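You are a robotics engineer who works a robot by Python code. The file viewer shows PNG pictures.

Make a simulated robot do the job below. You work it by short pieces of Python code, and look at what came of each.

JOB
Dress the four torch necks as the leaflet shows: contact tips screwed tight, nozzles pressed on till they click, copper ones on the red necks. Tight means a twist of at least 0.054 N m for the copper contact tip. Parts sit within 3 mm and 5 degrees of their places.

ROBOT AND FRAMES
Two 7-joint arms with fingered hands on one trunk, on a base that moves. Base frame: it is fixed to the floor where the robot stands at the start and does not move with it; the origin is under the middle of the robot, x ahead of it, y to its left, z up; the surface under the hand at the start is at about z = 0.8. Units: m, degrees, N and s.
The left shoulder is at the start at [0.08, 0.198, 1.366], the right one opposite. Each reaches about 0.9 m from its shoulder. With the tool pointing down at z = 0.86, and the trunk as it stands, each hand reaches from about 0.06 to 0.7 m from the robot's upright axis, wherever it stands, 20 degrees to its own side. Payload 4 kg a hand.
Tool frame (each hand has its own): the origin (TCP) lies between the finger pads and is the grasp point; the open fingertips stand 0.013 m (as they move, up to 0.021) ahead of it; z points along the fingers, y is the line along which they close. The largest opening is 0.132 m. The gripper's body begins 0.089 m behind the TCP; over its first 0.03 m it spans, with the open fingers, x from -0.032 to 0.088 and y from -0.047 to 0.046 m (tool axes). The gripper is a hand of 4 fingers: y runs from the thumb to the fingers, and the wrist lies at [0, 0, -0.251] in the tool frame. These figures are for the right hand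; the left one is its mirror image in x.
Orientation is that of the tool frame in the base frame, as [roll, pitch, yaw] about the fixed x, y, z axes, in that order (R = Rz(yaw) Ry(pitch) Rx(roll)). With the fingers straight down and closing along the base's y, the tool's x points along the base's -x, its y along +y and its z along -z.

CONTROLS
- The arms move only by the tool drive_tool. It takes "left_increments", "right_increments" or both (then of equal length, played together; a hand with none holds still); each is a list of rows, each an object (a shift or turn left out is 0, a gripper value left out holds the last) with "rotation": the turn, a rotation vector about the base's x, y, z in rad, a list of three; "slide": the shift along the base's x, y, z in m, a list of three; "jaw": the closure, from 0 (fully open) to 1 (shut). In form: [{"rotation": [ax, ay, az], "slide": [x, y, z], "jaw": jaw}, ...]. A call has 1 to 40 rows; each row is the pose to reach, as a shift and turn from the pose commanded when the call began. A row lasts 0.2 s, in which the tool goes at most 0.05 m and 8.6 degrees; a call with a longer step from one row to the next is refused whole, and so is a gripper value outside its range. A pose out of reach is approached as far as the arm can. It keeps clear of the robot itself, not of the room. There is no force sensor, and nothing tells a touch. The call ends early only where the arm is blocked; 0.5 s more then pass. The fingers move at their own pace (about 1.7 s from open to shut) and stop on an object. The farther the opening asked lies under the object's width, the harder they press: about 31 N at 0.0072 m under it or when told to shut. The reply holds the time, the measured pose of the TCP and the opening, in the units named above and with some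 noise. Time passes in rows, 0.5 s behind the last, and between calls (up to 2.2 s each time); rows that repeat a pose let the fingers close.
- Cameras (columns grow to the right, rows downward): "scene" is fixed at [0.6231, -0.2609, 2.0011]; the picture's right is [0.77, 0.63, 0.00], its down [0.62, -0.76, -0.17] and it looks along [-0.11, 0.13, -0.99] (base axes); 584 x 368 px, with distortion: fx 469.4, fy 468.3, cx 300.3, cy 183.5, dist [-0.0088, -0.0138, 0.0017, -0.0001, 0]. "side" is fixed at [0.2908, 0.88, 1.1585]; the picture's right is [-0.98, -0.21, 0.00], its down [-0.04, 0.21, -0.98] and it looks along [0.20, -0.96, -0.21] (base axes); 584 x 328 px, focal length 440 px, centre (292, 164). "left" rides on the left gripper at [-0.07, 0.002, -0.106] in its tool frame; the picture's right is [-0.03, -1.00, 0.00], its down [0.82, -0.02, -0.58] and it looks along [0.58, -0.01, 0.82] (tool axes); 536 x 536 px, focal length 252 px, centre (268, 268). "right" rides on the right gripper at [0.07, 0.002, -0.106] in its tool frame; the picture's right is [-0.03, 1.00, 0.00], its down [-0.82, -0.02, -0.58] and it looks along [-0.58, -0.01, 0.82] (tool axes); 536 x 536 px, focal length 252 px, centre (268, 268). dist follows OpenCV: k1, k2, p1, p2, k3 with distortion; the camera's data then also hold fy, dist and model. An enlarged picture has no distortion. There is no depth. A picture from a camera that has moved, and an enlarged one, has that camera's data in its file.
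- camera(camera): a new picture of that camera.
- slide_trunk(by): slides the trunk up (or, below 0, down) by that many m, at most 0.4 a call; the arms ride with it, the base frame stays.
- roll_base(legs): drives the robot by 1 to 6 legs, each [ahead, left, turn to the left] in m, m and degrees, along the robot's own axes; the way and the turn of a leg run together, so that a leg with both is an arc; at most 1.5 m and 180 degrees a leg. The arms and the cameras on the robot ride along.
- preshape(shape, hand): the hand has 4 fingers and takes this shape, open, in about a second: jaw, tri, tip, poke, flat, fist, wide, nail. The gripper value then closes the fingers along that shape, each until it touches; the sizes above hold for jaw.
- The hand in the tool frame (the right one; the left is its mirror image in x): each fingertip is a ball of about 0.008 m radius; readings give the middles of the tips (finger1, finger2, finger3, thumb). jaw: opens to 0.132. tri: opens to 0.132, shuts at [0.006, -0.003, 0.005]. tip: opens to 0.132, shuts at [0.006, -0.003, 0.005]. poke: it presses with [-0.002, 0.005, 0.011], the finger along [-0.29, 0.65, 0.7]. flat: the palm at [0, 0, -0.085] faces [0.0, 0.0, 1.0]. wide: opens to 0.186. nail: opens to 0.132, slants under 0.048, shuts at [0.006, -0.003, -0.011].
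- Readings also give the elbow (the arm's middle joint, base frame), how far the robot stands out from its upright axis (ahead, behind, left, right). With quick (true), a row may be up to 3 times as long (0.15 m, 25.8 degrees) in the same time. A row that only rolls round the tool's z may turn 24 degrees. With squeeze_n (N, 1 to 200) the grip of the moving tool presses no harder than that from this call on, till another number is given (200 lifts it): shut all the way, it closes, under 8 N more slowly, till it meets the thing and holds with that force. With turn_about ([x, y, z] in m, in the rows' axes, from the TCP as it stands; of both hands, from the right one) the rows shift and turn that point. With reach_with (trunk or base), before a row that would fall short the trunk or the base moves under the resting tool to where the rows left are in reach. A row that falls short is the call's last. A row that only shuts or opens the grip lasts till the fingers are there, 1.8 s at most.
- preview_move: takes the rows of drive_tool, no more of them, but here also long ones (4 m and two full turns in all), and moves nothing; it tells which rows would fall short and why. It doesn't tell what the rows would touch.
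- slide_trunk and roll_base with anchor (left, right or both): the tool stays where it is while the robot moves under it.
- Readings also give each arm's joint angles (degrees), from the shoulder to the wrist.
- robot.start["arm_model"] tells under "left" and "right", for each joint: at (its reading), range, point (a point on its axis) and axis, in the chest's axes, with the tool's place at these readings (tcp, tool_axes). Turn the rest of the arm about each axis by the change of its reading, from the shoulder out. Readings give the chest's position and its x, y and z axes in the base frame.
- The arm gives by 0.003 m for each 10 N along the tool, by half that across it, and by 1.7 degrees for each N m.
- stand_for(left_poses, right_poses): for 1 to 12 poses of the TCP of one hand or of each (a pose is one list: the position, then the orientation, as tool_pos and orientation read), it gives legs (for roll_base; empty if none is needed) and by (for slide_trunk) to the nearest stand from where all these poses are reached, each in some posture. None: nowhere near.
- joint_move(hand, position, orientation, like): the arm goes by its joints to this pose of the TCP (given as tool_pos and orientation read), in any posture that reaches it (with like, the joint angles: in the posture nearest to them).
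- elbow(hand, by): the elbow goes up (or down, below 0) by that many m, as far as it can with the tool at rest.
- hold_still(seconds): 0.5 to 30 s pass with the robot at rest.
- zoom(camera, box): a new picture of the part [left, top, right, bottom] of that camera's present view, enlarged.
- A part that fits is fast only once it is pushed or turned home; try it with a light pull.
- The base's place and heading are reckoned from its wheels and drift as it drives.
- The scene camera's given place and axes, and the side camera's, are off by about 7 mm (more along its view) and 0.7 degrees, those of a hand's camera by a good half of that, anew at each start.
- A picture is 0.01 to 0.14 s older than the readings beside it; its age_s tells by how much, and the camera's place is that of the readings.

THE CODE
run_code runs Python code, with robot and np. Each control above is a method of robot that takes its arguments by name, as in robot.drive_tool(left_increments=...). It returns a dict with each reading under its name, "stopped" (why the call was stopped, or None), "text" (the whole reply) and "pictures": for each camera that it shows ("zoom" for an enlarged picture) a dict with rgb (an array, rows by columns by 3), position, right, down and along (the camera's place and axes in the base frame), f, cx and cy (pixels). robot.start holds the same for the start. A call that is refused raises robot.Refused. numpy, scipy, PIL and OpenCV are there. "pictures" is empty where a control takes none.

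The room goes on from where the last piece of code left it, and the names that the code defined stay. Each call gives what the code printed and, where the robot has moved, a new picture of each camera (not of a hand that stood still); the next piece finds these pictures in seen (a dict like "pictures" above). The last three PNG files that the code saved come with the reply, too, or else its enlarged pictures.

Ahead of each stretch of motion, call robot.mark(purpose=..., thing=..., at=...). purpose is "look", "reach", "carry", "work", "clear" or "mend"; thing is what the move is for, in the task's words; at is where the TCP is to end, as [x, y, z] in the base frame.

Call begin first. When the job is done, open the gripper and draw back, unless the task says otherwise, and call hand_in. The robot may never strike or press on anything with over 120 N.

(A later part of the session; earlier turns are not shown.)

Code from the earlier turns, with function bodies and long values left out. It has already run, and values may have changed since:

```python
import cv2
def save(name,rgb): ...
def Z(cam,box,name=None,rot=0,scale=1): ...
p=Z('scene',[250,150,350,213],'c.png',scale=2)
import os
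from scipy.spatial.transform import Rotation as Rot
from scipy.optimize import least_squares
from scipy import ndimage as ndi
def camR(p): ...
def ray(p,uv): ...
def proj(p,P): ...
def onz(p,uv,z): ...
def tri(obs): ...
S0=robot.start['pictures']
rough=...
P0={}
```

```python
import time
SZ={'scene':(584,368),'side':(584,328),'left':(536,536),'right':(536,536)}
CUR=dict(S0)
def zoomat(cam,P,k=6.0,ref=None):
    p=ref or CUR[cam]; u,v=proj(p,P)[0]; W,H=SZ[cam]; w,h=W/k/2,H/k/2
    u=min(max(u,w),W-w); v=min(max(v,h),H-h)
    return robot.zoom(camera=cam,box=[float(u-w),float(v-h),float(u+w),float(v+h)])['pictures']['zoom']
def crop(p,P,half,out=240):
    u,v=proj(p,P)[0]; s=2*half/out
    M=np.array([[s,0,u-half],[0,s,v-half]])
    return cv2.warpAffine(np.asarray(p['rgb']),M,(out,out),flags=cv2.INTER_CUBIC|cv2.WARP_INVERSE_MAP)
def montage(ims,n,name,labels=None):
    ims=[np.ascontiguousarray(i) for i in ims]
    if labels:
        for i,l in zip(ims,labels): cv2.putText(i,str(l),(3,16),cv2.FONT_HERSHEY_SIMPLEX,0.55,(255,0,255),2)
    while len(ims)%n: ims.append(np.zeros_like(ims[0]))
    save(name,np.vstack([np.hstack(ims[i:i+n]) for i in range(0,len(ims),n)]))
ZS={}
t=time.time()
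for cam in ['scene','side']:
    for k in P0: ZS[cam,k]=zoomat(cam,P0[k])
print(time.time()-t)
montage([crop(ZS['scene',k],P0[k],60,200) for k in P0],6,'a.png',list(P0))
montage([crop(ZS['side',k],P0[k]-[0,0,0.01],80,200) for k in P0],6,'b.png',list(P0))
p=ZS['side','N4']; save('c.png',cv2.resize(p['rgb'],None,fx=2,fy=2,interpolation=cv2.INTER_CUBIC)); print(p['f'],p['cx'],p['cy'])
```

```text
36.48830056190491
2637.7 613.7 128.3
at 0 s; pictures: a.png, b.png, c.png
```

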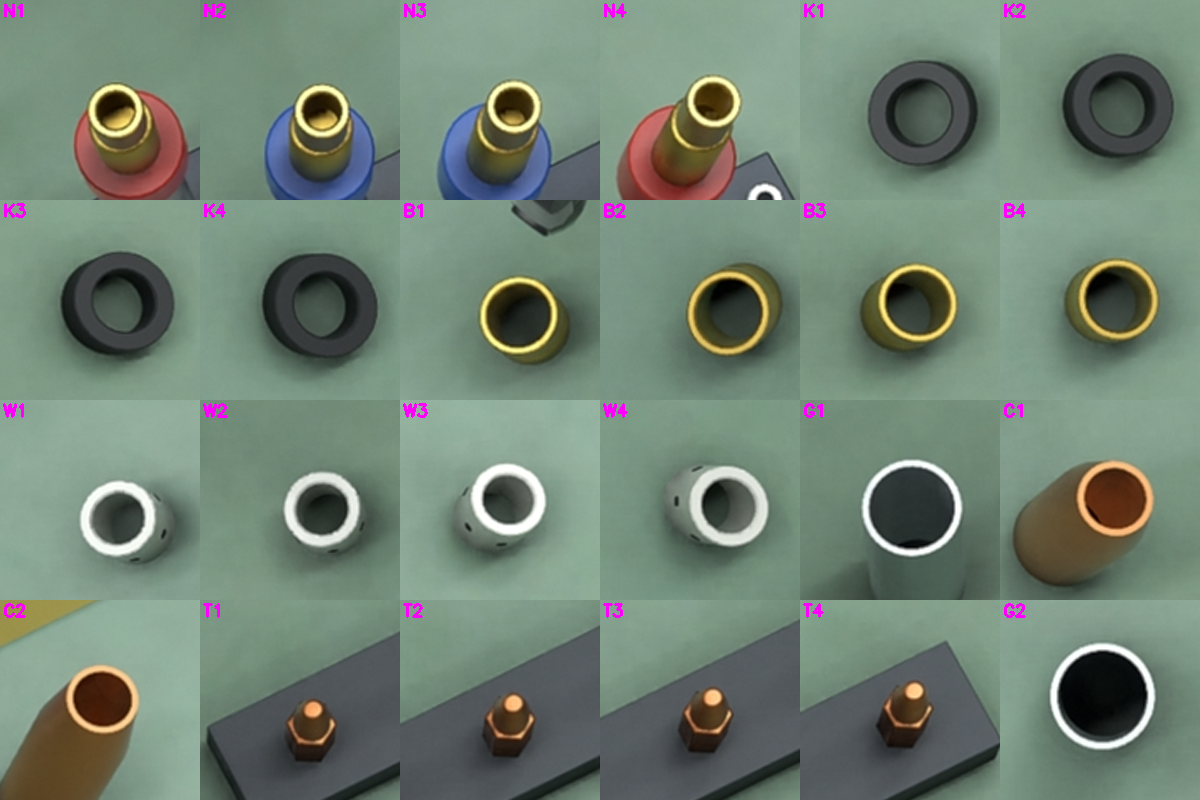

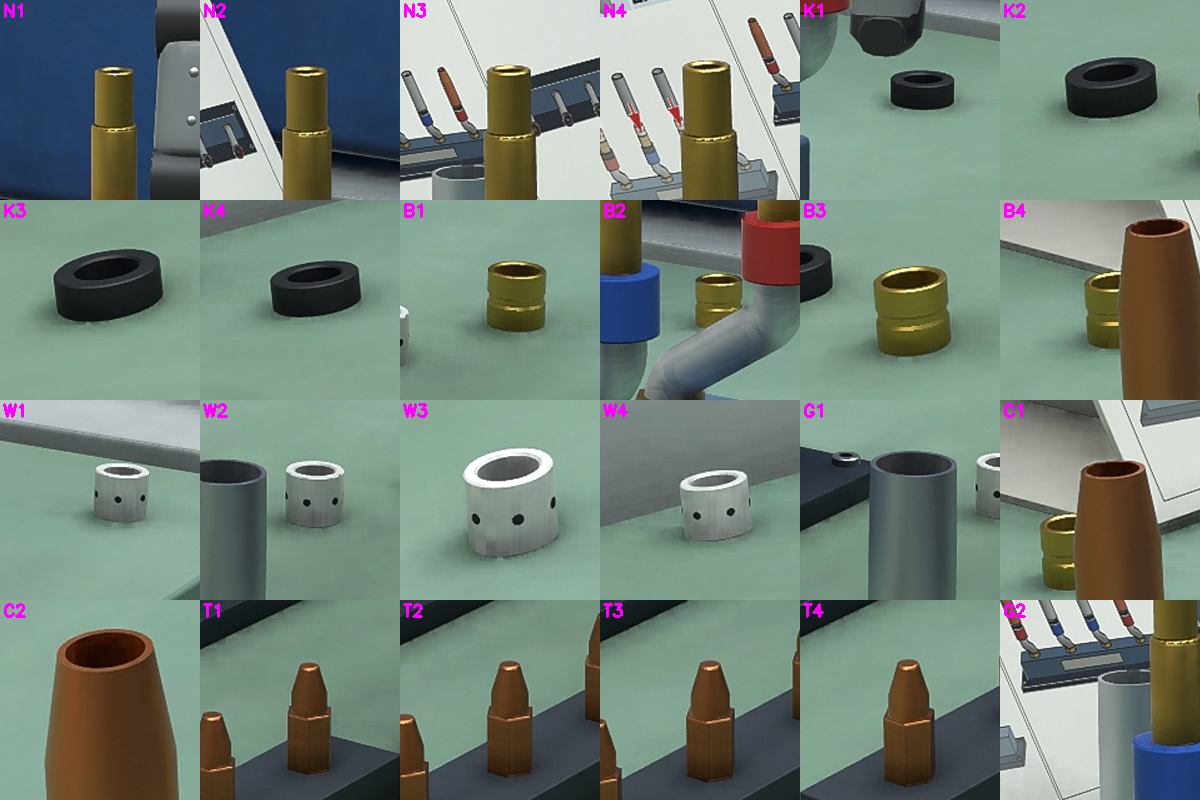

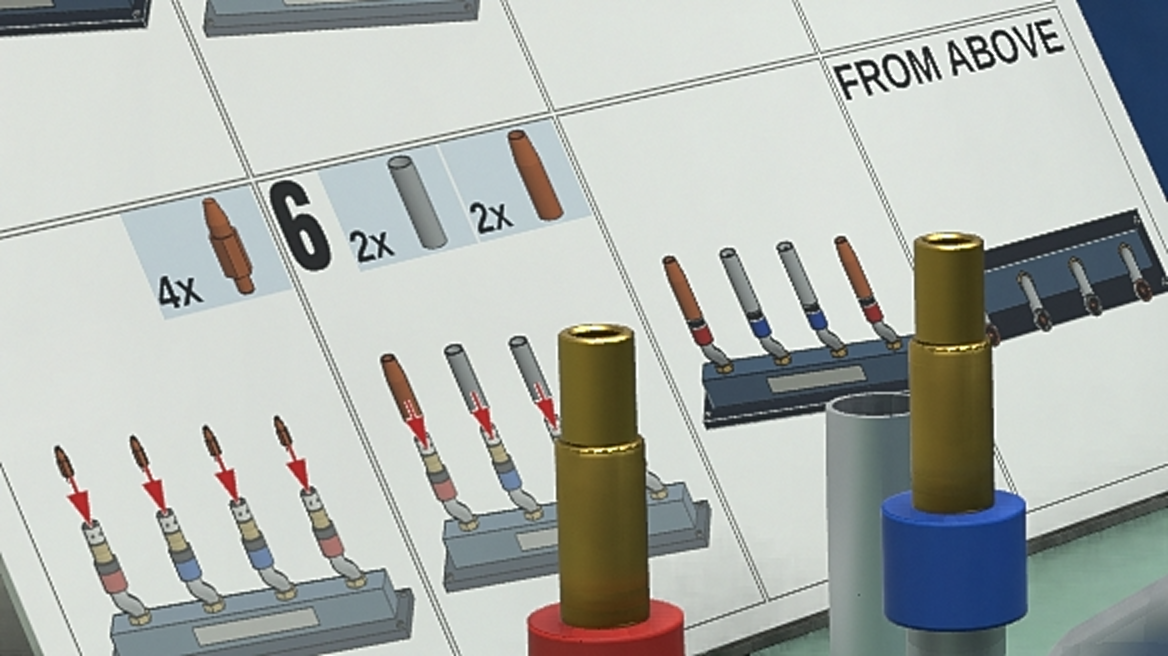

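```python
def fimg(p,sig=0.8):
    key='_f%.1f'%sig
    if key not in p: p[key]=ndi.gaussian_filter(np.asarray(p['rgb']).astype(np.float32),(sig,sig,0))
    return p[key]
def samp(im,uv):
    sh=uv.shape[:-1]; m=(uv.reshape(1,-1,2)-0.5).astype(np.float32)
    out=np.stack([ndi.map_coordinates(im[...,c],[m[0,:,1],m[0,:,0]],order=1,mode='nearest') for c in range(3)],-1)
    return out.reshape(*sh,3)
def circ(C,r,th,ax=None):
    e=np.c_[np.cos(th),np.sin(th),0*th]
    if ax is not None:
        ax=np.array(ax,float)/np.linalg.norm(ax); v=np.cross([0,0,1.],ax); s=np.linalg.norm(v)
        if s>1e-9: e=Rot.from_rotvec(v/s*np.arctan2(s,ax[2])).apply(e)
    return np.array(C)+r*e
def circ_uv(p,C,r,th,ax=None):
    a=proj(p,circ(C,r,th,ax)); b=proj(p,circ(C,r,th+1e-3,ax)); t=b-a; t/=np.linalg.norm(t,axis=1)[:,None]
    n=np.c_[t[:,1],-t[:,0]]; c=proj(p,C)[0]; n*=np.sign(((a-c)*n).sum(1))[:,None]
    return a,n
def find_edges(p,a,n,w,pol=0,sig=0.8):
    s=np.arange(-w-1,w+1.01,0.25); pr=samp(fimg(p,sig),a[:,None,:]+s[None,:,None]*n[:,None,:])
    g=(pr[:,4:]-pr[:,:-4]); s=s[2:-2]
    if pol==0: m=np.linalg.norm(g,axis=2)/1.732
    elif np.ndim(pol)==0: m=pol*g.mean(2)
    else: m=g@np.array(pol,float)
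    m=ndi.gaussian_filter1d(m,1.5,axis=1)
    i=np.argmax(m*(1-0.3*(s/(w+1))**2),axis=1); ok=(i>0)&(i<len(s)-1); i=np.clip(i,1,len(s)-2); k=np.arange(len(a))
    y0,y1,y2=m[k,i-1],m[k,i],m[k,i+1]; den=y0-2*y1+y2; off=np.clip(np.where(den<-1e-9,0.5*(y0-y2)/np.minimum(den,-1e-9),0),-1,1)
    H,W=p['rgb'].shape[:2]; e=a+(s[i]+off*0.25)[:,None]*n
    ok&=(e[:,0]>2)&(e[:,0]<W-2)&(e[:,1]>2)&(e[:,1]<H-2)
    return e,y1*ok
TH=np.linspace(0,2*np.pi,90,endpoint=False)
def coarse(p,C,rings,span,step=1.0):
    # image-shift search maximising signed edge strength
    im=fimg(p,1.2); A=[];N=[];PL=[]
    for (r,pol,*rest) in rings:
        a,n=circ_uv(p,C,r,TH[::2]); A.append(a);N.append(n);PL+= [pol]*len(a)
    A=np.vstack(A);N=np.vstack(N);PL=np.array(PL,float)
    g=np.arange(-span,span+.01,step); D=np.array(np.meshgrid(g,g)).reshape(2,-1).T
    d=samp(im,A[None]+D[:,None]+1.2*N[None])-samp(im,A[None]+D[:,None]-1.2*N[None])
    sc=np.where(PL==0,np.linalg.norm(d,axis=2)/1.732,d.mean(2)*PL); sc=np.sign(sc)*np.sqrt(np.abs(sc))
    b=D[np.argmax(sc.sum(1))]
    return onz(p,proj(p,C)[0]+b,C[2])[0]
def fit_rim(p,C,rings,span=0,ws=(3,2,1.5),free_r=True,thr=3):
    C=np.array(C,float)
    if span: C=coarse(p,C,rings,span,max(1.0,span/25))
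    rs=np.array([r[0] for r in rings],float)
    for w in ws:
        E=[]
        for j,rg in enumerate(rings):
            a,n=circ_uv(p,C,rs[j],TH); e,m=find_edges(p,a,n,w,rg[1]); ok=m>thr; E.append((TH[ok],e[ok]))
        r0=np.array([r[0] for r in rings],float)
        def res(x):
            out=[]
            for j,(th,e) in enumerate(E):
                if len(th)==0: continue
                a,n=circ_uv(p,[x[0]/1e3,x[1]/1e3,C[2]],x[2+j]/1e3,th); out.append(((e-a)*n).sum(1))
            out.append((x[2:]-r0*1e3)*(0.3 if free_r else 300))
            return np.concatenate(out)
        s=least_squares(res,np.r_[C[:2],rs]*1e3,loss='cauchy',f_scale=0.4); C[:2]=s.x[:2]/1e3; rs=s.x[2:]/1e3
    return C,rs,np.median(np.abs(s.fun)),len(s.fun)
def overlay(p,C,curves,half,out=240):
    im=crop(p,C,half,out).copy(); u,v=proj(p,C)[0]; s=2*half/out
    for P in curves:
        for q in proj(p,P):
            x,y=(q[0]-0.5-(u-half))/s,(q[1]-0.5-(v-half))/s
            if 0<=x<out-1 and 0<=y<out-1: im[int(round(y)),int(round(x))]=(255,0,0)
    return im
RIM={'N':[(0.006,-1),(0.004,1)],'K':[(0.0125,1),(0.008,-1)],'B':[(0.010,-1),(0.008,1)],'W':[(0.0095,-1),(0.0068,1)],'G':[(0.0125,-1),(0.011,1)],'C':[(0.009,-1),(0.0075,1)],'T':[(0.0022,-1)]}
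F={};ims=[]
for k in P0:
    p=ZS['scene',k]; C,rs,e,n=fit_rim(p,P0[k],RIM[k[0]],span=22); F['scene',k]=(p,C,rs); print(k,C,rs*1e3,round(e,2),n)
    ims.append(overlay(p,C,[circ(C,r,TH) for r in rs],40,200))
montage(ims,6,'a.png',list(P0))
```

```text
N1 [ 0.4643 -0.1679  0.962 ] [5.9196 4.6051] 0.1 182
N2 [ 0.5007 -0.0856  0.9625] [5.9228 4.5878] 0.09 182
N3 [ 0.5369 -0.0034  0.963 ] [5.9032 4.5579] 0.07 182
N4 [0.5733 0.0792 0.9625] [5.8906 4.5436] 0.1 182
K1 [ 0.4659 -0.4142  0.8027] [12.4559  8.6322] 0.58 113
K2 [0.8124 0.0327 0.8032] [12.6692  8.407 ] 0.54 109
K3 [0.871  0.1614 0.8034] [12.4052  8.5643] 0.28 129
K4 [0.9506 0.0088 0.8029] [12.153   8.8253] 0.36 129
B1 [ 0.3509 -0.2464  0.8118] [9.8296 8.4334] 0.05 182
B2 [ 0.5462 -0.4795  0.8118] [9.8055 8.443 ] 0.06 182
B3 [0.7524 0.0672 0.8158] [9.8219 8.441 ] 0.05 182
B4 [ 0.7597 -0.0668  0.8149] [9.7826 8.4394] 0.06 182
W1 [ 0.2429 -0.3544  0.8092] [9.6221 6.882 ] 0.13 182
W2 [ 0.3931 -0.1961  0.8093] [9.6677 6.8239] 0.09 182
W3 [0.6928 0.253  0.813 ] [9.6942 6.7984] 0.08 182
W4 [1.0148 0.0101 0.8122] [9.7396 6.7962] 0.07 182
G1 [ 0.4012 -0.024   0.8629] [12.4358 10.7487] 0.04 182
C1 [0.6992 0.0246 0.863 ] [9.2329 7.5913] 0.05 182
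C2 [0.5382 0.3306 0.8643] [9.2412 7.5723] 0.06 182
T1 [0.4357 0.0394 0.8368] [2.0636] 0.17 91
T2 [0.4539 0.0808 0.8364] [2.0961] 0.13 91
T3 [0.4719 0.122  0.8363] [2.0871] 0.11 91
T4 [0.49   0.1634 0.8359] [2.0759] 0.13 91
G2 [ 0.6329 -0.2711  0.8629] [12.4262 10.7265] 0.06 182
at 0 s; pictures: a.png
```

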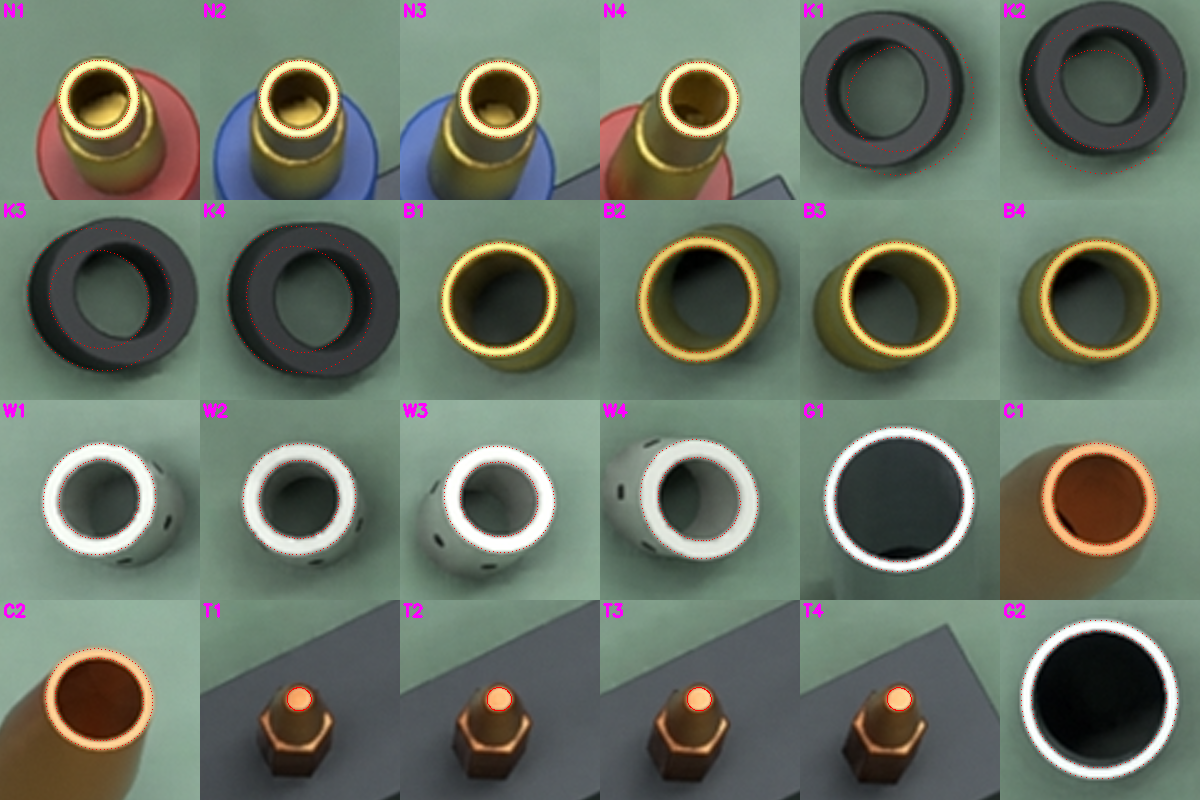

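```python
for i in range(3):
    r=robot.camera(camera='right'); print({k:v for k,v in r.items() if k!='pictures'}); p=r['pictures']['right']; print(p['position'],p['right'],p['along'],p['age_s'])
Z('side',[260,170,584,328],'a.png',scale=2)
Z('scene',[60,0,340,190],'b.png',scale=2)
Z('right',[200,0,536,200],'c.png',scale=1.5)
```

```text
{'stopped': None, 'text': 'taken', 'taken': ''}
[ 0.29   -0.1496  1.1238] [0.0262 0.9997 0.0011] [ 0.5753 -0.0142 -0.8178] 0.125
{'stopped': None, 'text': 'taken', 'taken': ''}
[ 0.29   -0.1496  1.1238] [0.0262 0.9997 0.0011] [ 0.5753 -0.0142 -0.8178] 0.125
{'stopped': None, 'text': 'taken', 'taken': ''}
[ 0.29   -0.1496  1.1238] [0.0262 0.9997 0.0011] [ 0.5753 -0.0142 -0.8178] 0.125
at 0 s; pictures: a.png, b.png, c.png
```

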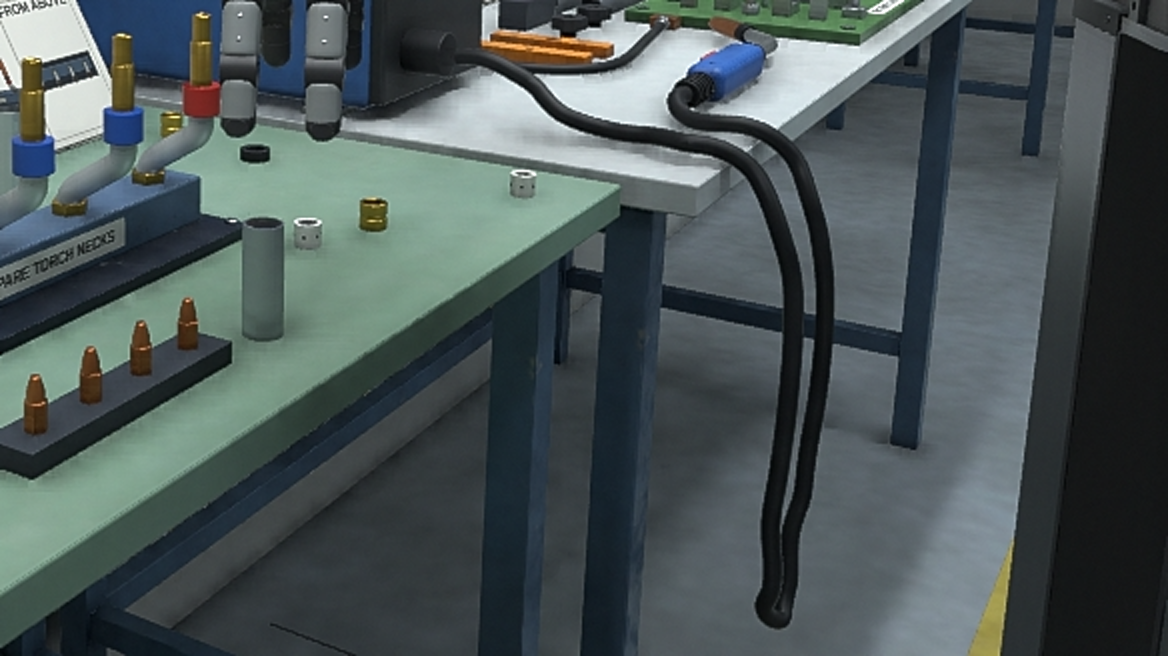

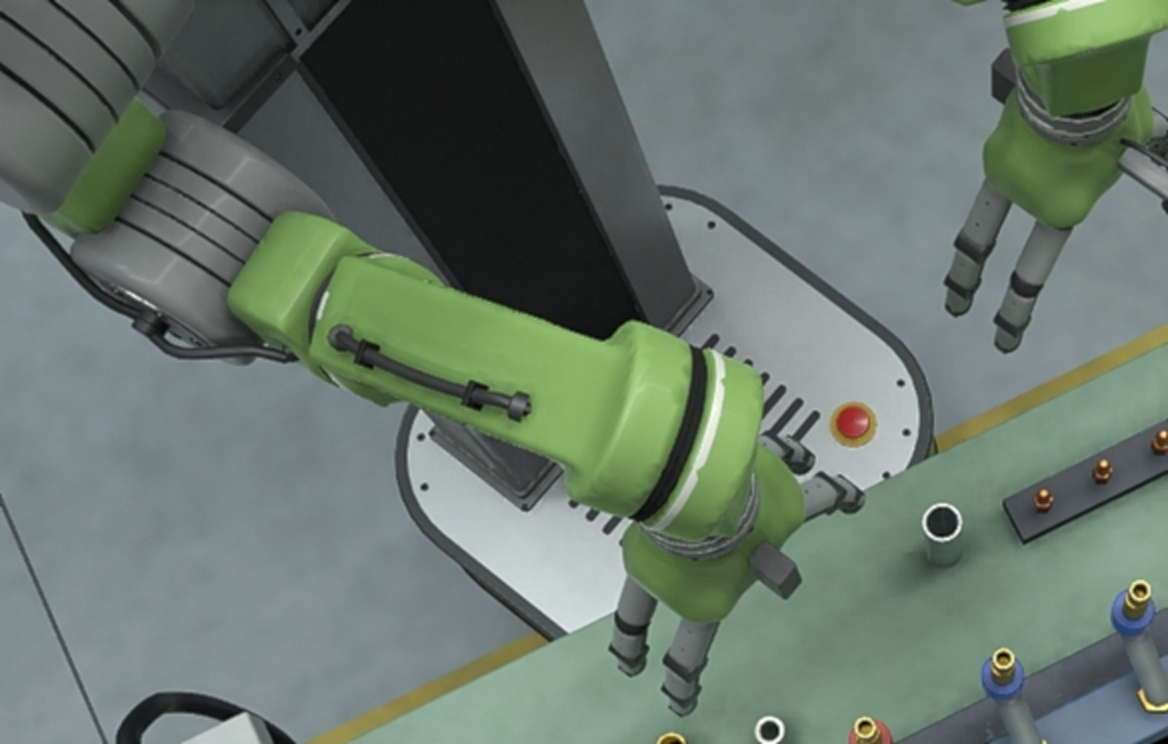

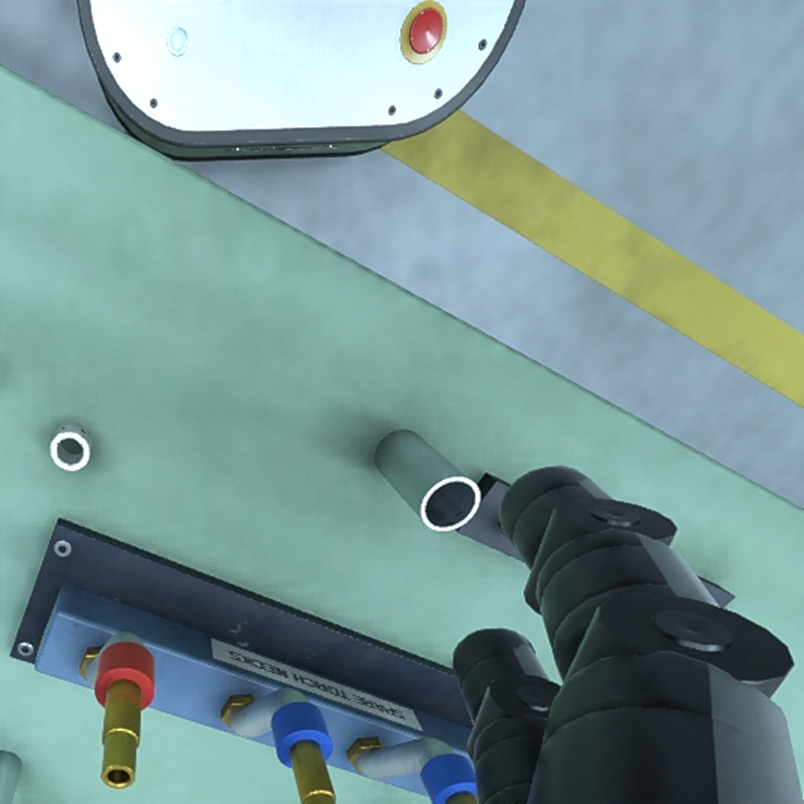

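```python
# models: C = centre of the top face; dims in m. item = (kind, r, dz, arc, pol)
DIM=dict(N_r1=.006,N_ri=.0044,N_h1=.020,N_r2=.007,N_h2=.049,N_rc=.0125,N_hc=.069,
 K_ro=.013,K_ri=.008,K_h=.009,B_ro=.010,B_ri=.0081,B_h=.020,W_ro=.0097,W_ri=.0068,W_h=.019,
 G_ro=.0125,G_ri=.0107,G_h=.070,C_rt=.0093,C_ri=.0075,C_hc=.024,T_rt=.0021)
def model(t,D,cam=None):
    # ('c',r,dz,a0,a1,pol): arc, angle 0 = toward the camera ; ('s',r0,z0,r1,z1,pol): both outlines
    if t=='N': return [('c',D['N_r1'],0,100,260,0),('c',D['N_ri'],0,0,360,1),('s',D['N_r1'],-.002,D['N_r1'],-D['N_h1']+.002,0),('s',D['N_r2'],-D['N_h1']-.002,D['N_r2'],-D['N_h2']+.004,0),
                       ('s',D['N_rc'],-D['N_h2']-.002,D['N_rc'],-D['N_hc']+.002,0),('c',D['N_r2'],-D['N_h2'],-70,70,0),('c',D['N_rc'],-D['N_hc'],-80,80,0)]
    if t=='K': return [('c',D['K_ro'],0,95,265,1),('c',D['K_ro'],-D['K_h'],-85,85,1),('s',D['K_ro'],-.001,D['K_ro'],-D['K_h']+.001,1)]
    if t=='B': return [('c',D['B_ro'],0,100,260,0),('c',D['B_ri'],0,0,360,1),('c',D['B_ro'],-D['B_h'],-80,80,0),('s',D['B_ro'],-.001,D['B_ro'],-.007,0),('s',D['B_ro'],-.014,D['B_ro'],-D['B_h']+.001,0)]
    if t=='W': return [('c',D['W_ro'],0,100,260,-1),('c',D['W_ri'],0,0,360,1),('c',D['W_ro'],-D['W_h'],-80,80,0),('s',D['W_ro'],-.001,D['W_ro'],-.007,0),('s',D['W_ro'],-.013,D['W_ro'],-D['W_h']+.001,0)]
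    if t=='G': return [('c',D['G_ro'],0,100,260,0),('c',D['G_ri'],0,0,360,1),('c',D['G_ro'],-D['G_h'],-80,80,0),('s',D['G_ro'],-.002,D['G_ro'],-D['G_h']+.002,0)]
    if t=='C': return [('c',D['C_rt'],0,100,260,0),('c',D['C_ri'],0,0,360,1),('c',D['G_ro'],-D['G_h'],-80,80,0),('s',D['G_ro'],-D['C_hc']-.003,D['G_ro'],-D['G_h']+.002,0),('s',D['C_rt'],0,D['G_ro'],-D['C_hc'],0)]
    if t=='T': return [('c',D['T_rt'],0,0,360,-1)]
def basis(ax,to):
    ax=np.array([0,0,1.]) if ax is None else np.array(ax,float)/np.linalg.norm(ax)
    e1=to-ax*(to@ax); e1/=np.linalg.norm(e1); return e1,np.cross(ax,e1),ax
def mpts(p,C,items,ax=None,na=40,ns=10):
    C=np.array(C,float); to=p['position']-C; e1,e2,e3=basis(ax,to); d=to@e1; hz=to@e3
    P=[];T=[];O=[];PL=[];ID=[]
    for j,it in enumerate(items):
        if it[0]=='c':
            _,r,dz,a0,a1,pol=it; n=max(6,int(na*(a1-a0)/360*1.5)); th=np.radians(np.linspace(a0,a1,n,endpoint=(a1-a0)<360))
            o=np.outer(np.cos(th),e1)+np.outer(np.sin(th),e2); P.append(C+dz*e3+r*o); T.append(np.cross(e3,o)); O.append(o)
        else:
            _,r0,z0,r1,z1,pol=it; k=(r1-r0)/(z1-z0); ca=np.clip((r0+k*(hz-z0))/d,-.99,.99); s=np.linspace(0,1,ns); n=2*ns
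            for sg in (1,-1):
                o=ca*e1+sg*np.sqrt(1-ca*ca)*e2; A=C+z0*e3+r0*o; B=C+z1*e3+r1*o
                P.append(A+np.outer(s,B-A)); T.append(np.tile((B-A)/np.linalg.norm(B-A),(ns,1))); O.append(np.tile(o,(ns,1)))
        PL+=[pol]*n; ID+=[j]*n
    P=np.vstack(P);T=np.vstack(T);O=np.vstack(O)
    a=proj(p,P); t=proj(p,P+1e-5*T)-a; t/=np.linalg.norm(t,axis=1)[:,None]+1e-12; n=np.c_[t[:,1],-t[:,0]]
    n*=np.sign(((proj(p,P+1e-5*O)-a)*n).sum(1))[:,None]
    return a,n,np.array(PL),np.array(ID),P
def medges(p,a,n,PL,w):
    e=np.zeros_like(a); m=np.zeros(len(a))
    for pol in set(PL):
        i=PL==pol; e[i],m[i]=find_edges(p,a[i],n[i],w,int(pol))
    return e,m
def mcoarse(p,C,items,span,ax=None):
    a,n,PL,ID,_=mpts(p,C,items,ax,na=24,ns=6); im=fimg(p,1.2); best=np.zeros(2)
    for sp,st in ((span,max(1.,span/20)),(2.5,0.5)):
        g=np.arange(-sp,sp+.01,st); D=np.array(np.meshgrid(g,g)).reshape(2,-1).T+best
        d=samp(im,a[None]+D[:,None]+1.3*n[None])-samp(im,a[None]+D[:,None]-1.3*n[None])
        sc=np.where(PL==0,np.linalg.norm(d,axis=2)/1.732,d.mean(2)*PL); sc=np.sign(sc)*np.sqrt(np.minimum(np.abs(sc),60))
        best=D[np.argmax(sc.sum(1))]
    dist=np.linalg.norm(np.array(C)-p['position'])
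    return p['position']+ray(p,proj(p,C)[0]+best)[0]*dist
def mshow(p,C,items,half,out=200,ax=None,ctr=None,e=None):
    ctr=C if ctr is None else ctr
    im=crop(p,ctr,half,out).copy(); u,v=proj(p,ctr)[0]; s=2*half/out
    a=mpts(p,C,items,ax)[0]
    for pts,col in ((a,(255,0,0)),(e,(0,255,255))):
        if pts is None: continue
        for q in pts:
            x,y=(q[0]-0.5-(u-half))/s,(q[1]-0.5-(v-half))/s
            if 0<=x<out-1 and 0<=y<out-1: im[int(round(y)),int(round(x))]=col
    return im
def mfit(p,C,items,span=0,ws=(4,2.5),ax=None,thr=3,sd=0.003):
    C=np.array(C,float)
    if span: C=mcoarse(p,C,items,span,ax)
    d0=np.linalg.norm(C-p['position'])
    for w in ws:
        a,n,PL,ID,_=mpts(p,C,items,ax); e,m=medges(p,a,n,PL,w); ok=m>thr
        def res(x):
            a,n=mpts(p,x/1e3,items,ax)[:2]
            return np.r_[((e-a)*n).sum(1)[ok],(np.linalg.norm(x/1e3-p['position'])-d0)/sd]
        s=least_squares(res,C*1e3,loss='cauchy',f_scale=0.6); C=s.x/1e3
    return C,e,ok,np.median(np.abs(s.fun))
for k in ['N1','N2','N3','K2','K4','W1','W2','W4','B1','B3','B4','G1','G2','C1']: ZS['right',k]=zoomat('right',P0[k],k=4 if k[0] in 'NGC' else 6)
for k in ['T1','T2','T3','G1']: ZS['left',k]=zoomat('left',P0[k],k=4 if k[0] in 'NGC' else 6)
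LF={}
for cam,span,half in (('scene',22,60),('side',25,110),('right',30,130),('left',40,160)):
    ims=[];lab=[]
    for k in P0:
        if (cam,k) not in ZS: continue
        p=ZS[cam,k]; it=model(k[0],DIM)
        if cam=='scene' and k[0]!='K': C=F['scene',k][1]; C,e,ok,r=mfit(p,C,it,ws=(2,))
        else: C,e,ok,r=mfit(p,P0[k],it,span)
        LF[cam,k]=C; dz={'N':.03,'G':.03,'C':.03}.get(k[0],.008)
        ims.append(mshow(p,C,it,half*(0.6 if dz<.01 else 1),200 if cam in('scene','side') else 280,ctr=C-[0,0,dz])); lab.append(k)
    if cam=='scene': montage(ims,6,'a.png',lab)
    if cam=='side': montage(ims,6,'b.png',lab)
    if cam=='right': rims,rl=ims,lab
    if cam=='left': montage(rims+ims,5,'c.png',rl+lab)
```

```text
at 0 s; pictures: a.png, b.png, c.png
```

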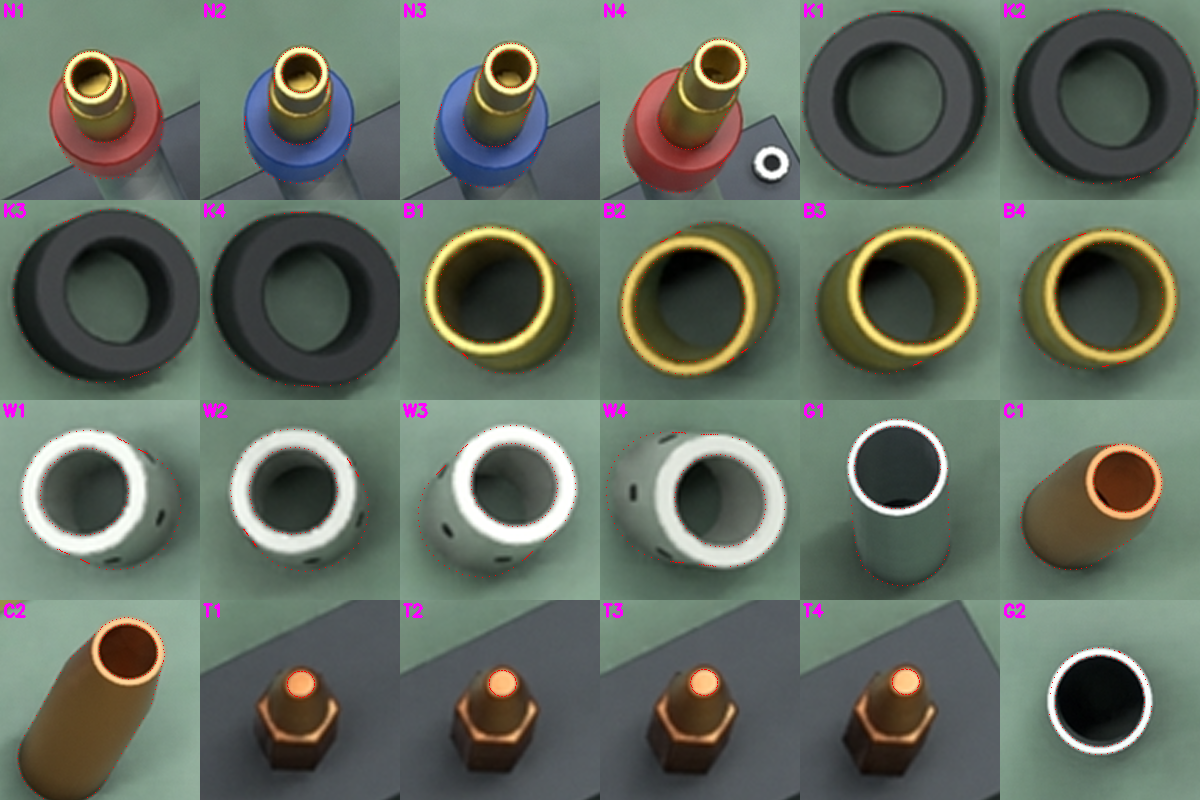

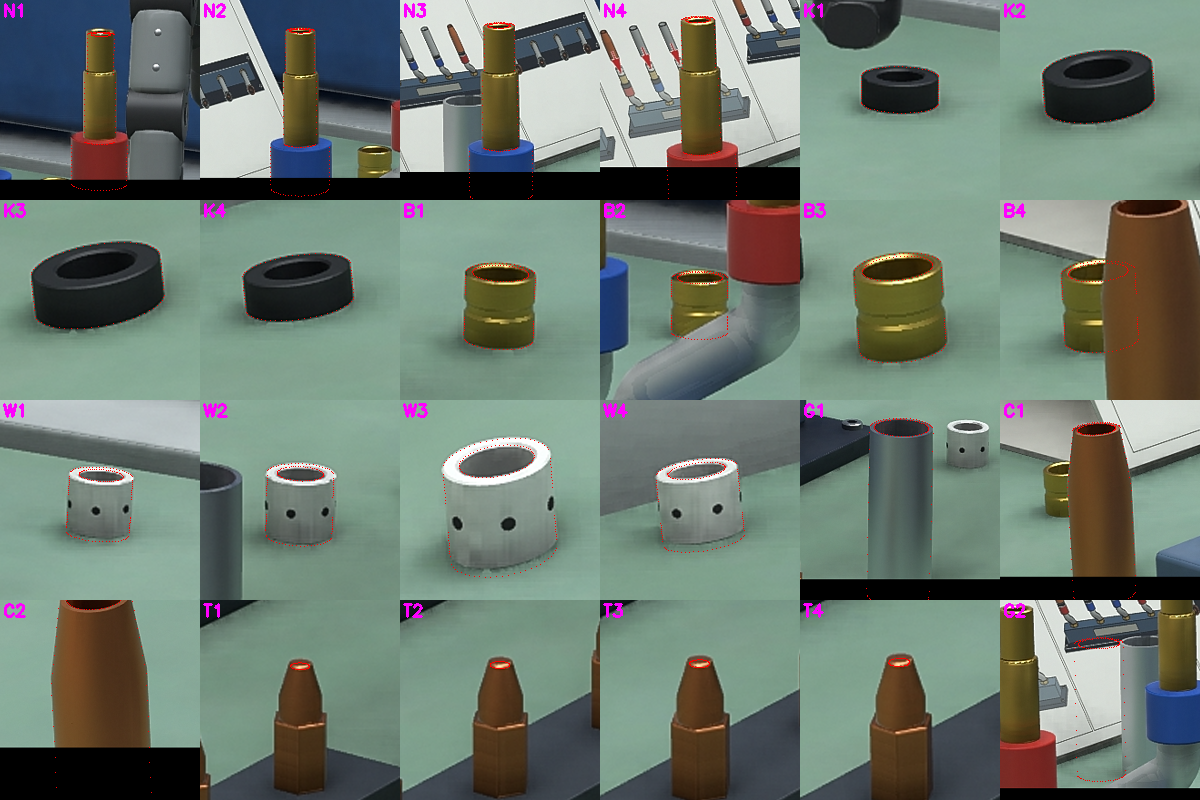

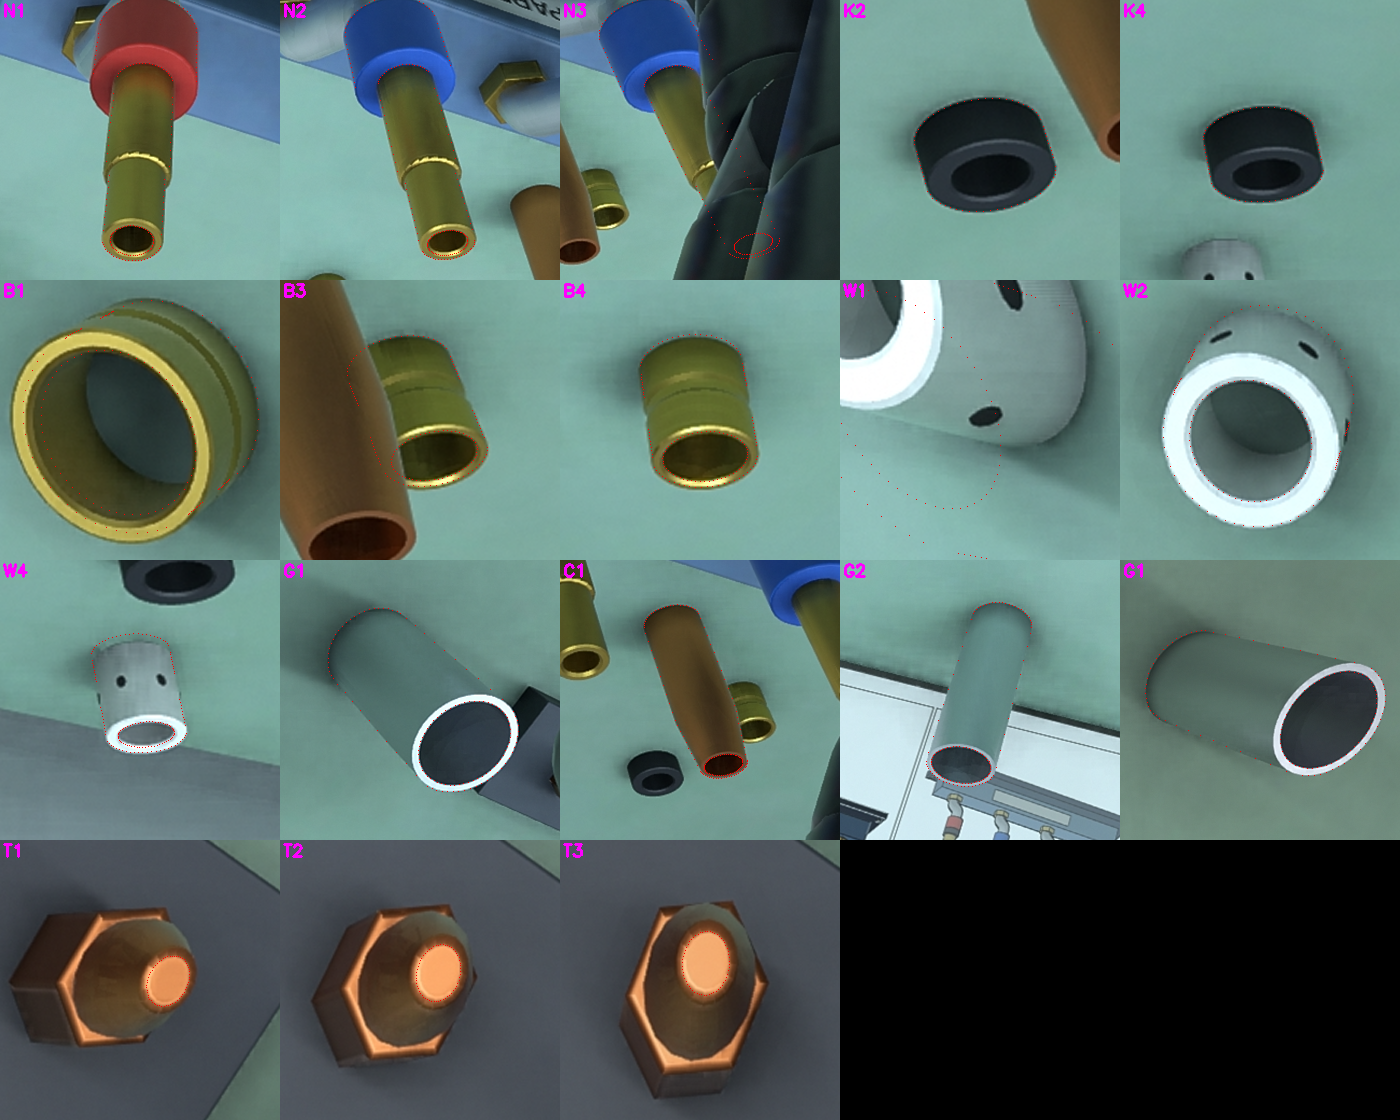

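```python
CAL={c:np.zeros(6) for c in SZ}   # rotvec (deg) and shift (mm), both in the camera's own axes
def corr(p,cam,cal=None):
    x=CAL[cam] if cal is None else cal
    R0=p.get('_R0'); 
    if R0 is None: R0=p['_R0']=camR(p); p['_p0']=np.array(p['position'],float)
    R=R0@Rot.from_rotvec(np.radians(x[:3])).as_matrix()
    fimg(p); fimg(p,1.2)
    q=dict(p); q['position']=p['_p0']+R0@x[3:]/1e3; q['right'],q['down'],q['along']=R.T; q['_R']=R
    return q
_camR=camR
def camR(p): return p['_R'] if '_R' in p else _camR(p)
DIM['W_h']=.017
bad={('side','G2'),('right','N3'),('right','W1'),('right','B3')}
keys=[k for k in LF if k not in bad]
names=list(P0); dn=list(DIM)
HK={'K':'K_h','B':'B_h','W':'W_h','G':'G_h','C':'G_h'}
def unpack(x):
    cal={c:x[6*i:6*i+6] for i,c in enumerate(SZ)}; D={n:x[24+i]/1e3 for i,n in enumerate(dn)}; o=24+len(dn)
    zt,zn,ztip=x[o:o+3]/1e3; o+=3; P={}
    for i,n in enumerate(names):
        z=zn if n[0]=='N' else ztip if n[0]=='T' else zt+D[HK[n[0]]]
        P[n]=np.r_[x[o+2*i:o+2*i+2]/1e3,z]
    return cal,D,zt,P
x0=np.r_[np.zeros(24),[DIM[n]*1e3 for n in dn],795,962,836,np.concatenate([LF['scene',n][:2]*1e3 for n in names])]
SIG={'scene':[.5,.5,.5,6,6,9],'side':[.5,.5,.5,6,6,9],'left':[.3,.3,.3,2.5,2.5,3],'right':[.3,.3,.3,2.5,2.5,3]}
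def prior(x): return np.r_[np.concatenate([x[6*i:6*i+6]/SIG[c] for i,c in enumerate(SZ)]),(x[24:24+len(dn)]-x0[24:24+len(dn)])/1.0]
# stage 1: centres only
cen={k:proj(ZS[k],LF[k])[0] for k in keys}
def r1(x):
    cal,D,zt,P=unpack(x)
    return np.r_[np.concatenate([(proj(corr(ZS[k],k[0],cal[k[0]]),P[k[1]])[0]-cen[k])/0.8 for k in keys]),prior(x)]
s=least_squares(r1,x0,loss='soft_l1'); x=s.x
cal,D,zt,P=unpack(x); print(cal,zt)
print({k:np.round(proj(corr(ZS[k],k[0],cal[k[0]]),P[k[1]])[0]-cen[k],1).tolist() for k in keys})
for w in (4,2.5):
    cal,D,zt,P=unpack(x); E={}
    for k in keys:
        q=corr(ZS[k],k[0],cal[k[0]]); a,n,PL,ID,_=mpts(q,P[k[1]],model(k[1][0],D)); e,m=medges(q,a,n,PL,w); E[k]=(e,m>3)
    def r2(x):
        cal,D,zt,P=unpack(x); out=[]
        for k in keys:
            a,n=mpts(corr(ZS[k],k[0],cal[k[0]]),P[k[1]],model(k[1][0],D))[:2]; e,ok=E[k]; r=((e-a)*n).sum(1)[ok]/0.6
            out.append(0.25*np.sign(r)*np.sqrt(np.log1p(r*r)))
        return np.r_[np.concatenate(out),prior(x)]
    s=least_squares(r2,x,max_nfev=12); x=s.x
cal,D,zt,P=unpack(x); print(cal,zt); print({k:round(v*1e3,2) for k,v in D.items()})
for n in names: print(n,P[n])
print(np.linalg.norm(np.diff([P['N%d'%i] for i in (1,2,3,4)],axis=0),axis=1))
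```

```text
{'scene': array([-0.0461, -0.1184,  0.9522, -3.1111, -4.0664, -8.903 ]), 'side': array([ 0.2859, -0.1369,  0.3938, -0.4596, -3.8322,  0.4544]), 'left': array([-0.0323,  0.1392, -0.0371,  0.4303,  0.0775,  0.0158]), 'right': array([-0.0344,  0.1653,  0.0081,  0.5064, -0.1589,  2.4032])} 0.8021232355373668
{('scene', 'N1'): [-0.3, -0.1], ('scene', 'N2'): [0.1, -0.1], ('scene', 'N3'): [-0.1, -0.0], ('scene', 'N4'): [0.0, 0.1], ('scene', 'K1'): [0.0, 0.0], ('scene', 'K2'): [-0.2, -0.1], ('scene', 'K3'): [-0.2, 0.1], ('scene', 'K4'): [-0.1, -0.2], ('scene', 'B1'): [0.1, -1.4], ('scene', 'B2'): [-0.1, -0.0], ('scene', 'B3'): [-0.2, 0.1], ('scene', 'B4'): [0.5, -0.1], ('scene', 'W1'): [-0.1, -0.1], ('scene', 'W2'): [-0.0, 0.4], ('scene', 'W3'): [0.3, -0.0], ('scene', 'W4'): [0.2, 0.0], ('scene', 'G1'): [-0.1, 0.3], ('scene', 'C1'): [0.1, 0.0], ('scene', 'C2'): [-0.4, -0.1], ('scene', 'T1'): [-0.1, 0.3], ('scene', 'T2'): [-0.0, -0.0], ('scene', 'T3'): [0.3, -0.0], ('scene', 'T4'): [0.3, 0.2], ('scene', 'G2'): [0.1, 0.2], ('side', 'N1'): [-0.9, -3.6], ('side', 'N2'): [-0.0, -0.1], ('side', 'N3'): [-0.1, 0.2], ('side', 'N4'): [0.1, 0.2], ('side', 'K1'): [0.0, -0.0], ('side', 'K2'): [-0.2, -0.0], ('side', 'K3'): [-0.1, 0.1], ('side', 'K4'): [-0.2, -0.1], ('side', 'B1'): [0.1, 0.8], ('side', 'B2'): [-0.1, -0.0], ('side', 'B3'): [-0.1, 0.4], ('side', 'B4'): [0.6, -0.4], ('side', 'W1'): [-0.2, 0.2], ('side', 'W2'): [0.2, 0.2], ('side', 'W3'): [0.1, -0.1], ('side', 'W4'): [0.2, -0.2], ('side', 'G1'): [-0.2, -0.0], ('side', 'C1'): [0.1, 0.0], ('side', 'C2'): [-0.2, -0.1], ('side', 'T1'): [0.4, -0.2], ('side', 'T2'): [0.2, -0.2], ('side', 'T3'): [-0.2, 0.0], ('side', 'T4'): [0.2, 0.1], ('right', 'N1'): [0.1, -0.2], ('right', 'N2'): [-0.0, -0.0], ('right', 'K2'): [-0.0, 0.1],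 ('right', 'K4'): [-0.2, -0.0], ('right', 'B1'): [-0.3, 0.3], ('right', 'B4'): [0.0, 0.3], ('right', 'W2'): [0.1, -0.0], ('right', 'W4'): [0.1, -0.1], ('right', 'G1'): [0.3, -0.0], ('right', 'C1'): [-0.0, -0.1], ('right', 'G2'): [0.1, -0.4], ('left', 'G1'): [0.1, 0.1], ('left', 'T1'): [-0.1, -0.1], ('left', 'T2'): [-0.0, -0.1], ('left', 'T3'): [0.1, 0.1]}
{'scene': array([ -0.0616,  -0.1568,   0.9186,  -1.9601,  -3.9003, -10.2849]), 'side': array([ 0.2811, -0.1665,  0.3746, -0.4406, -3.4979, -0.7543]), 'left': array([ 0.1258,  0.1509, -0.1051,  0.2982,  0.456 ,  0.4043]), 'right': array([-0.0135,  0.2008,  0.0066,  0.1937, -0.0117,  2.6642])} 0.8014119606155445
{'N_r1': np.float64(6.05), 'N_ri': np.float64(4.55), 'N_h1': np.float64(20.0), 'N_r2': np.float64(7.41), 'N_h2': np.float64(48.44), 'N_rc': np.float64(12.86), 'N_hc': np.float64(68.35), 'K_ro': np.float64(12.96), 'K_ri': np.float64(8.0), 'K_h': np.float64(9.53), 'B_ro': np.float64(10.01), 'B_ri': np.float64(8.45), 'B_h': np.float64(19.61), 'W_ro': np.float64(9.69), 'W_ri': np.float64(6.76), 'W_h': np.float64(17.22), 'G_ro': np.float64(12.58), 'G_ri': np.float64(10.81), 'G_h': np.float64(70.11), 'C_rt': np.float64(9.12), 'C_ri': np.float64(7.6), 'C_hc': np.float64(23.54), 'T_rt': np.float64(2.03)}
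N1 [ 0.4588 -0.1692  0.9701]
N2 [ 0.4965 -0.0873  0.9701]
N3 [ 0.5341 -0.0054  0.9701]
N4 [0.5719 0.0765 0.9701]
K1 [ 0.452  -0.4181  0.8109]
K2 [0.8092 0.0297 0.8109]
K3 [0.873  0.1567 0.8109]
K4 [0.9511 0.0016 0.8109]
B1 [ 0.3435 -0.2468  0.821 ]
B2 [ 0.5357 -0.4834  0.821 ]
B3 [0.7507 0.0615 0.821 ]
B4 [ 0.7559 -0.0731  0.821 ]
W1 [ 0.2335 -0.3534  0.8186]
W2 [ 0.3868 -0.1972  0.8186]
W3 [0.6938 0.2485 0.8186]
W4 [ 1.0125 -0.0002  0.8186]
G1 [ 0.3977 -0.0247  0.8715]
C1 [0.6967 0.0192 0.8715]
C2 [0.5403 0.328  0.8715]
T1 [0.4328 0.0384 0.8436]
T2 [0.4517 0.0796 0.8436]
T3 [0.4706 0.1206 0.8436]
T4 [0.4893 0.1616 0.8436]
G2 [ 0.6259 -0.2757  0.8715]
[0.0902 0.0901 0.0902]
at 0 s; pictures: none, as the robot has not moved
```

```python
for c in SZ: CAL[c]=cal[c].copy()
DIM=dict(D); PP={k:v.copy() for k,v in P.items()}; ZT=zt
AM=robot.start['arm_model']
def fk(h,q):
    m=AM[h]; R=np.eye(3); t=np.zeros(3); pts=[];axs=[]
    for i in range(7):
        a=np.array(m['axis'][i]); a=a/np.linalg.norm(a); p0=np.array(m['point'][i])
        pts.append(R@p0+t); axs.append(R@a)
        Ri=Rot.from_rotvec(a*np.radians(q[i]-m['at'][i])).as_matrix(); t=R@(p0-Ri@p0)+t; R=R@Ri
    return R@np.array(m['tcp'])+t, R@np.array(m['tool_axes']).T, np.array(pts),np.array(axs)
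def ik(h,pos,R,q0,it=150):
    rg=np.array(AM[h]['range']); 
    def f(q):
        p,Rq,_,_=fk(h,q); return np.r_[(p-pos)*1e3,np.degrees(Rot.from_matrix(Rq@R.T).as_rotvec())*3,(q-q0)*0.003]
    s=least_squares(f,np.clip(q0,rg[:,0]+1,rg[:,1]-1),bounds=(rg[:,0],rg[:,1]),max_nfev=it); return s.x,np.linalg.norm(s.fun[:6])
ang=np.degrees(np.arctan2(*(PP['N4']-PP['N1'])[[1,0]]))-90; print('bench heading',ang)
nu=np.array([np.cos(np.radians(ang)),np.sin(np.radians(ang)),0]); nv=np.array([-nu[1],nu[0],0])
for n in names: print(n,round(PP[n]@nu,3),round(PP[n]@nv,3))
sc=corr(S0['scene'],'scene')
for uv in [(130,194),(453,42),(571,252)]:
    X=onz(sc,uv,ZT)[0]; print('corner',X@nu,X@nv)
sd=corr(S0['side'],'side')
for nm,a,b in [('leaf bl',(381,250),(202,222)),('leaf tl',(437.5,315),(156.5,107))]:
    X,e=tri([(sc,a),(sd,b)]); print(nm,X@nu,X@nv,X[2],e)
X=onz(sc,(228.5,330),ZT)[0]; print('leaf br',X@nu,X@nv)
def Rdown(yaw,tilt=0): # tool x = camera side for right hand; yaw about z, 0 = as the right hand stands now
    return Rot.from_euler('z',yaw,degrees=True).as_matrix()@Rot.from_euler('y',-tilt,degrees=True).as_matrix()@np.diag([-1.,1,-1])
for h in ('left','right'):
    q=np.array(AM[h]['at']); print(fk(h,q)[2])
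    best=0
    for dz in (-0.55,-0.45,-0.40,-0.35,-0.3,-0.25):
        for d in np.arange(0.5,0.8,0.01):
            qq,e=ik(h,np.array([0.0788+d,0.1976*(1 if h=='left' else -1),dz]),Rdown(180 if h=='left' else 0),q if d>0.5 else np.array(AM[h]['at'])*[1,1,1,1,1,1,0]+[0,0,0,0,0,0,30])
            if e>1: break
            q=qq
        print(h,dz,round(d-0.01,2),q.round(0))
```

```text
bench heading -24.69781760394541
N1 0.488 0.038
N2 0.488 0.128
N3 0.487 0.218
N4 0.488 0.308
K1 0.585 -0.191
K2 0.723 0.365
K3 0.728 0.507
K4 0.863 0.399
B1 0.415 -0.081
B2 0.689 -0.215
B3 0.656 0.37
B4 0.717 0.249
W1 0.36 -0.224
W2 0.434 -0.018
W3 0.526 0.516
W4 0.92 0.423
G1 0.372 0.144
C1 0.625 0.309
C2 0.354 0.524
T1 0.377 0.216
T2 0.377 0.261
T3 0.377 0.306
T4 0.377 0.351
G2 0.684 0.011
corner 0.3089148512304258 -0.29976689060981293
corner 0.3220510422036431 0.6656205207246965
corner 0.9573927579927181 0.6464885375371907
leaf bl 0.7284279055388514 0.2121385360098011 0.7859989817039524 [np.float64(0.0076839906388915845), np.float64(0.007683990638891778)]
leaf tl 0.8778426939671851 0.20893431063988613 1.0709095533206352 [np.float64(0.0018334545402759637), np.float64(0.0018334545402762077)]
leaf br 0.7351662916040527 -0.21676091758810992
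[[ 0.0788  0.1976  0.1002]
 [ 0.0788  0.1976  0.0002]
 [-0.0479  0.2256 -0.1063]
 [ 0.0791  0.1976 -0.2185]
 [ 0.1802  0.1753 -0.2079]
 [ 0.3621  0.1352 -0.1165]
 [ 0.3622  0.1352 -0.1865]]
left -0.55 0.57 [  0.  53.   1.  19. 155.  86.  65.]
left -0.45 0.61 [  0.  60.   4.  20. 149. 101.  59.]
left -0.4 0.63 [  0.  77. -12.  19. 149. 100.  59.]
left -0.35 0.64 [  0.  81. -12.  19. 146. 106.  56.]
left -0.3 0.64 [  0.  74.   2.  22. 139. 121.  49.]
left -0.25 0.64 [ -0.  76.   4.  23. 133. 130.  43.]
[[ 0.0788 -0.1975  0.1003]
 [ 0.0788 -0.1975  0.0002]
 [-0.0555 -0.2201 -0.098 ]
 [ 0.0739 -0.1983 -0.2089]
 [ 0.1755 -0.1812 -0.1947]
 [ 0.356  -0.1507 -0.097 ]
 [ 0.3561 -0.1507 -0.167 ]]
right -0.55 0.57 [  0.  52.   1.  20. 155.  86.  65.]
right -0.45 0.61 [  0.  59.   3.  21. 149. 101.  59.]
right -0.4 0.63 [  0.  77. -12.  19. 149. 100.  59.]
right -0.35 0.64 [  0.  81. -12.  19. 146. 106.  56.]
right -0.3 0.64 [  0.  74.   1.  23. 138. 121.  48.]
right -0.25 0.64 [  0.  76.   4.  23. 133. 130.  43.]
at 0 s; pictures: none, as the robot has not moved
```

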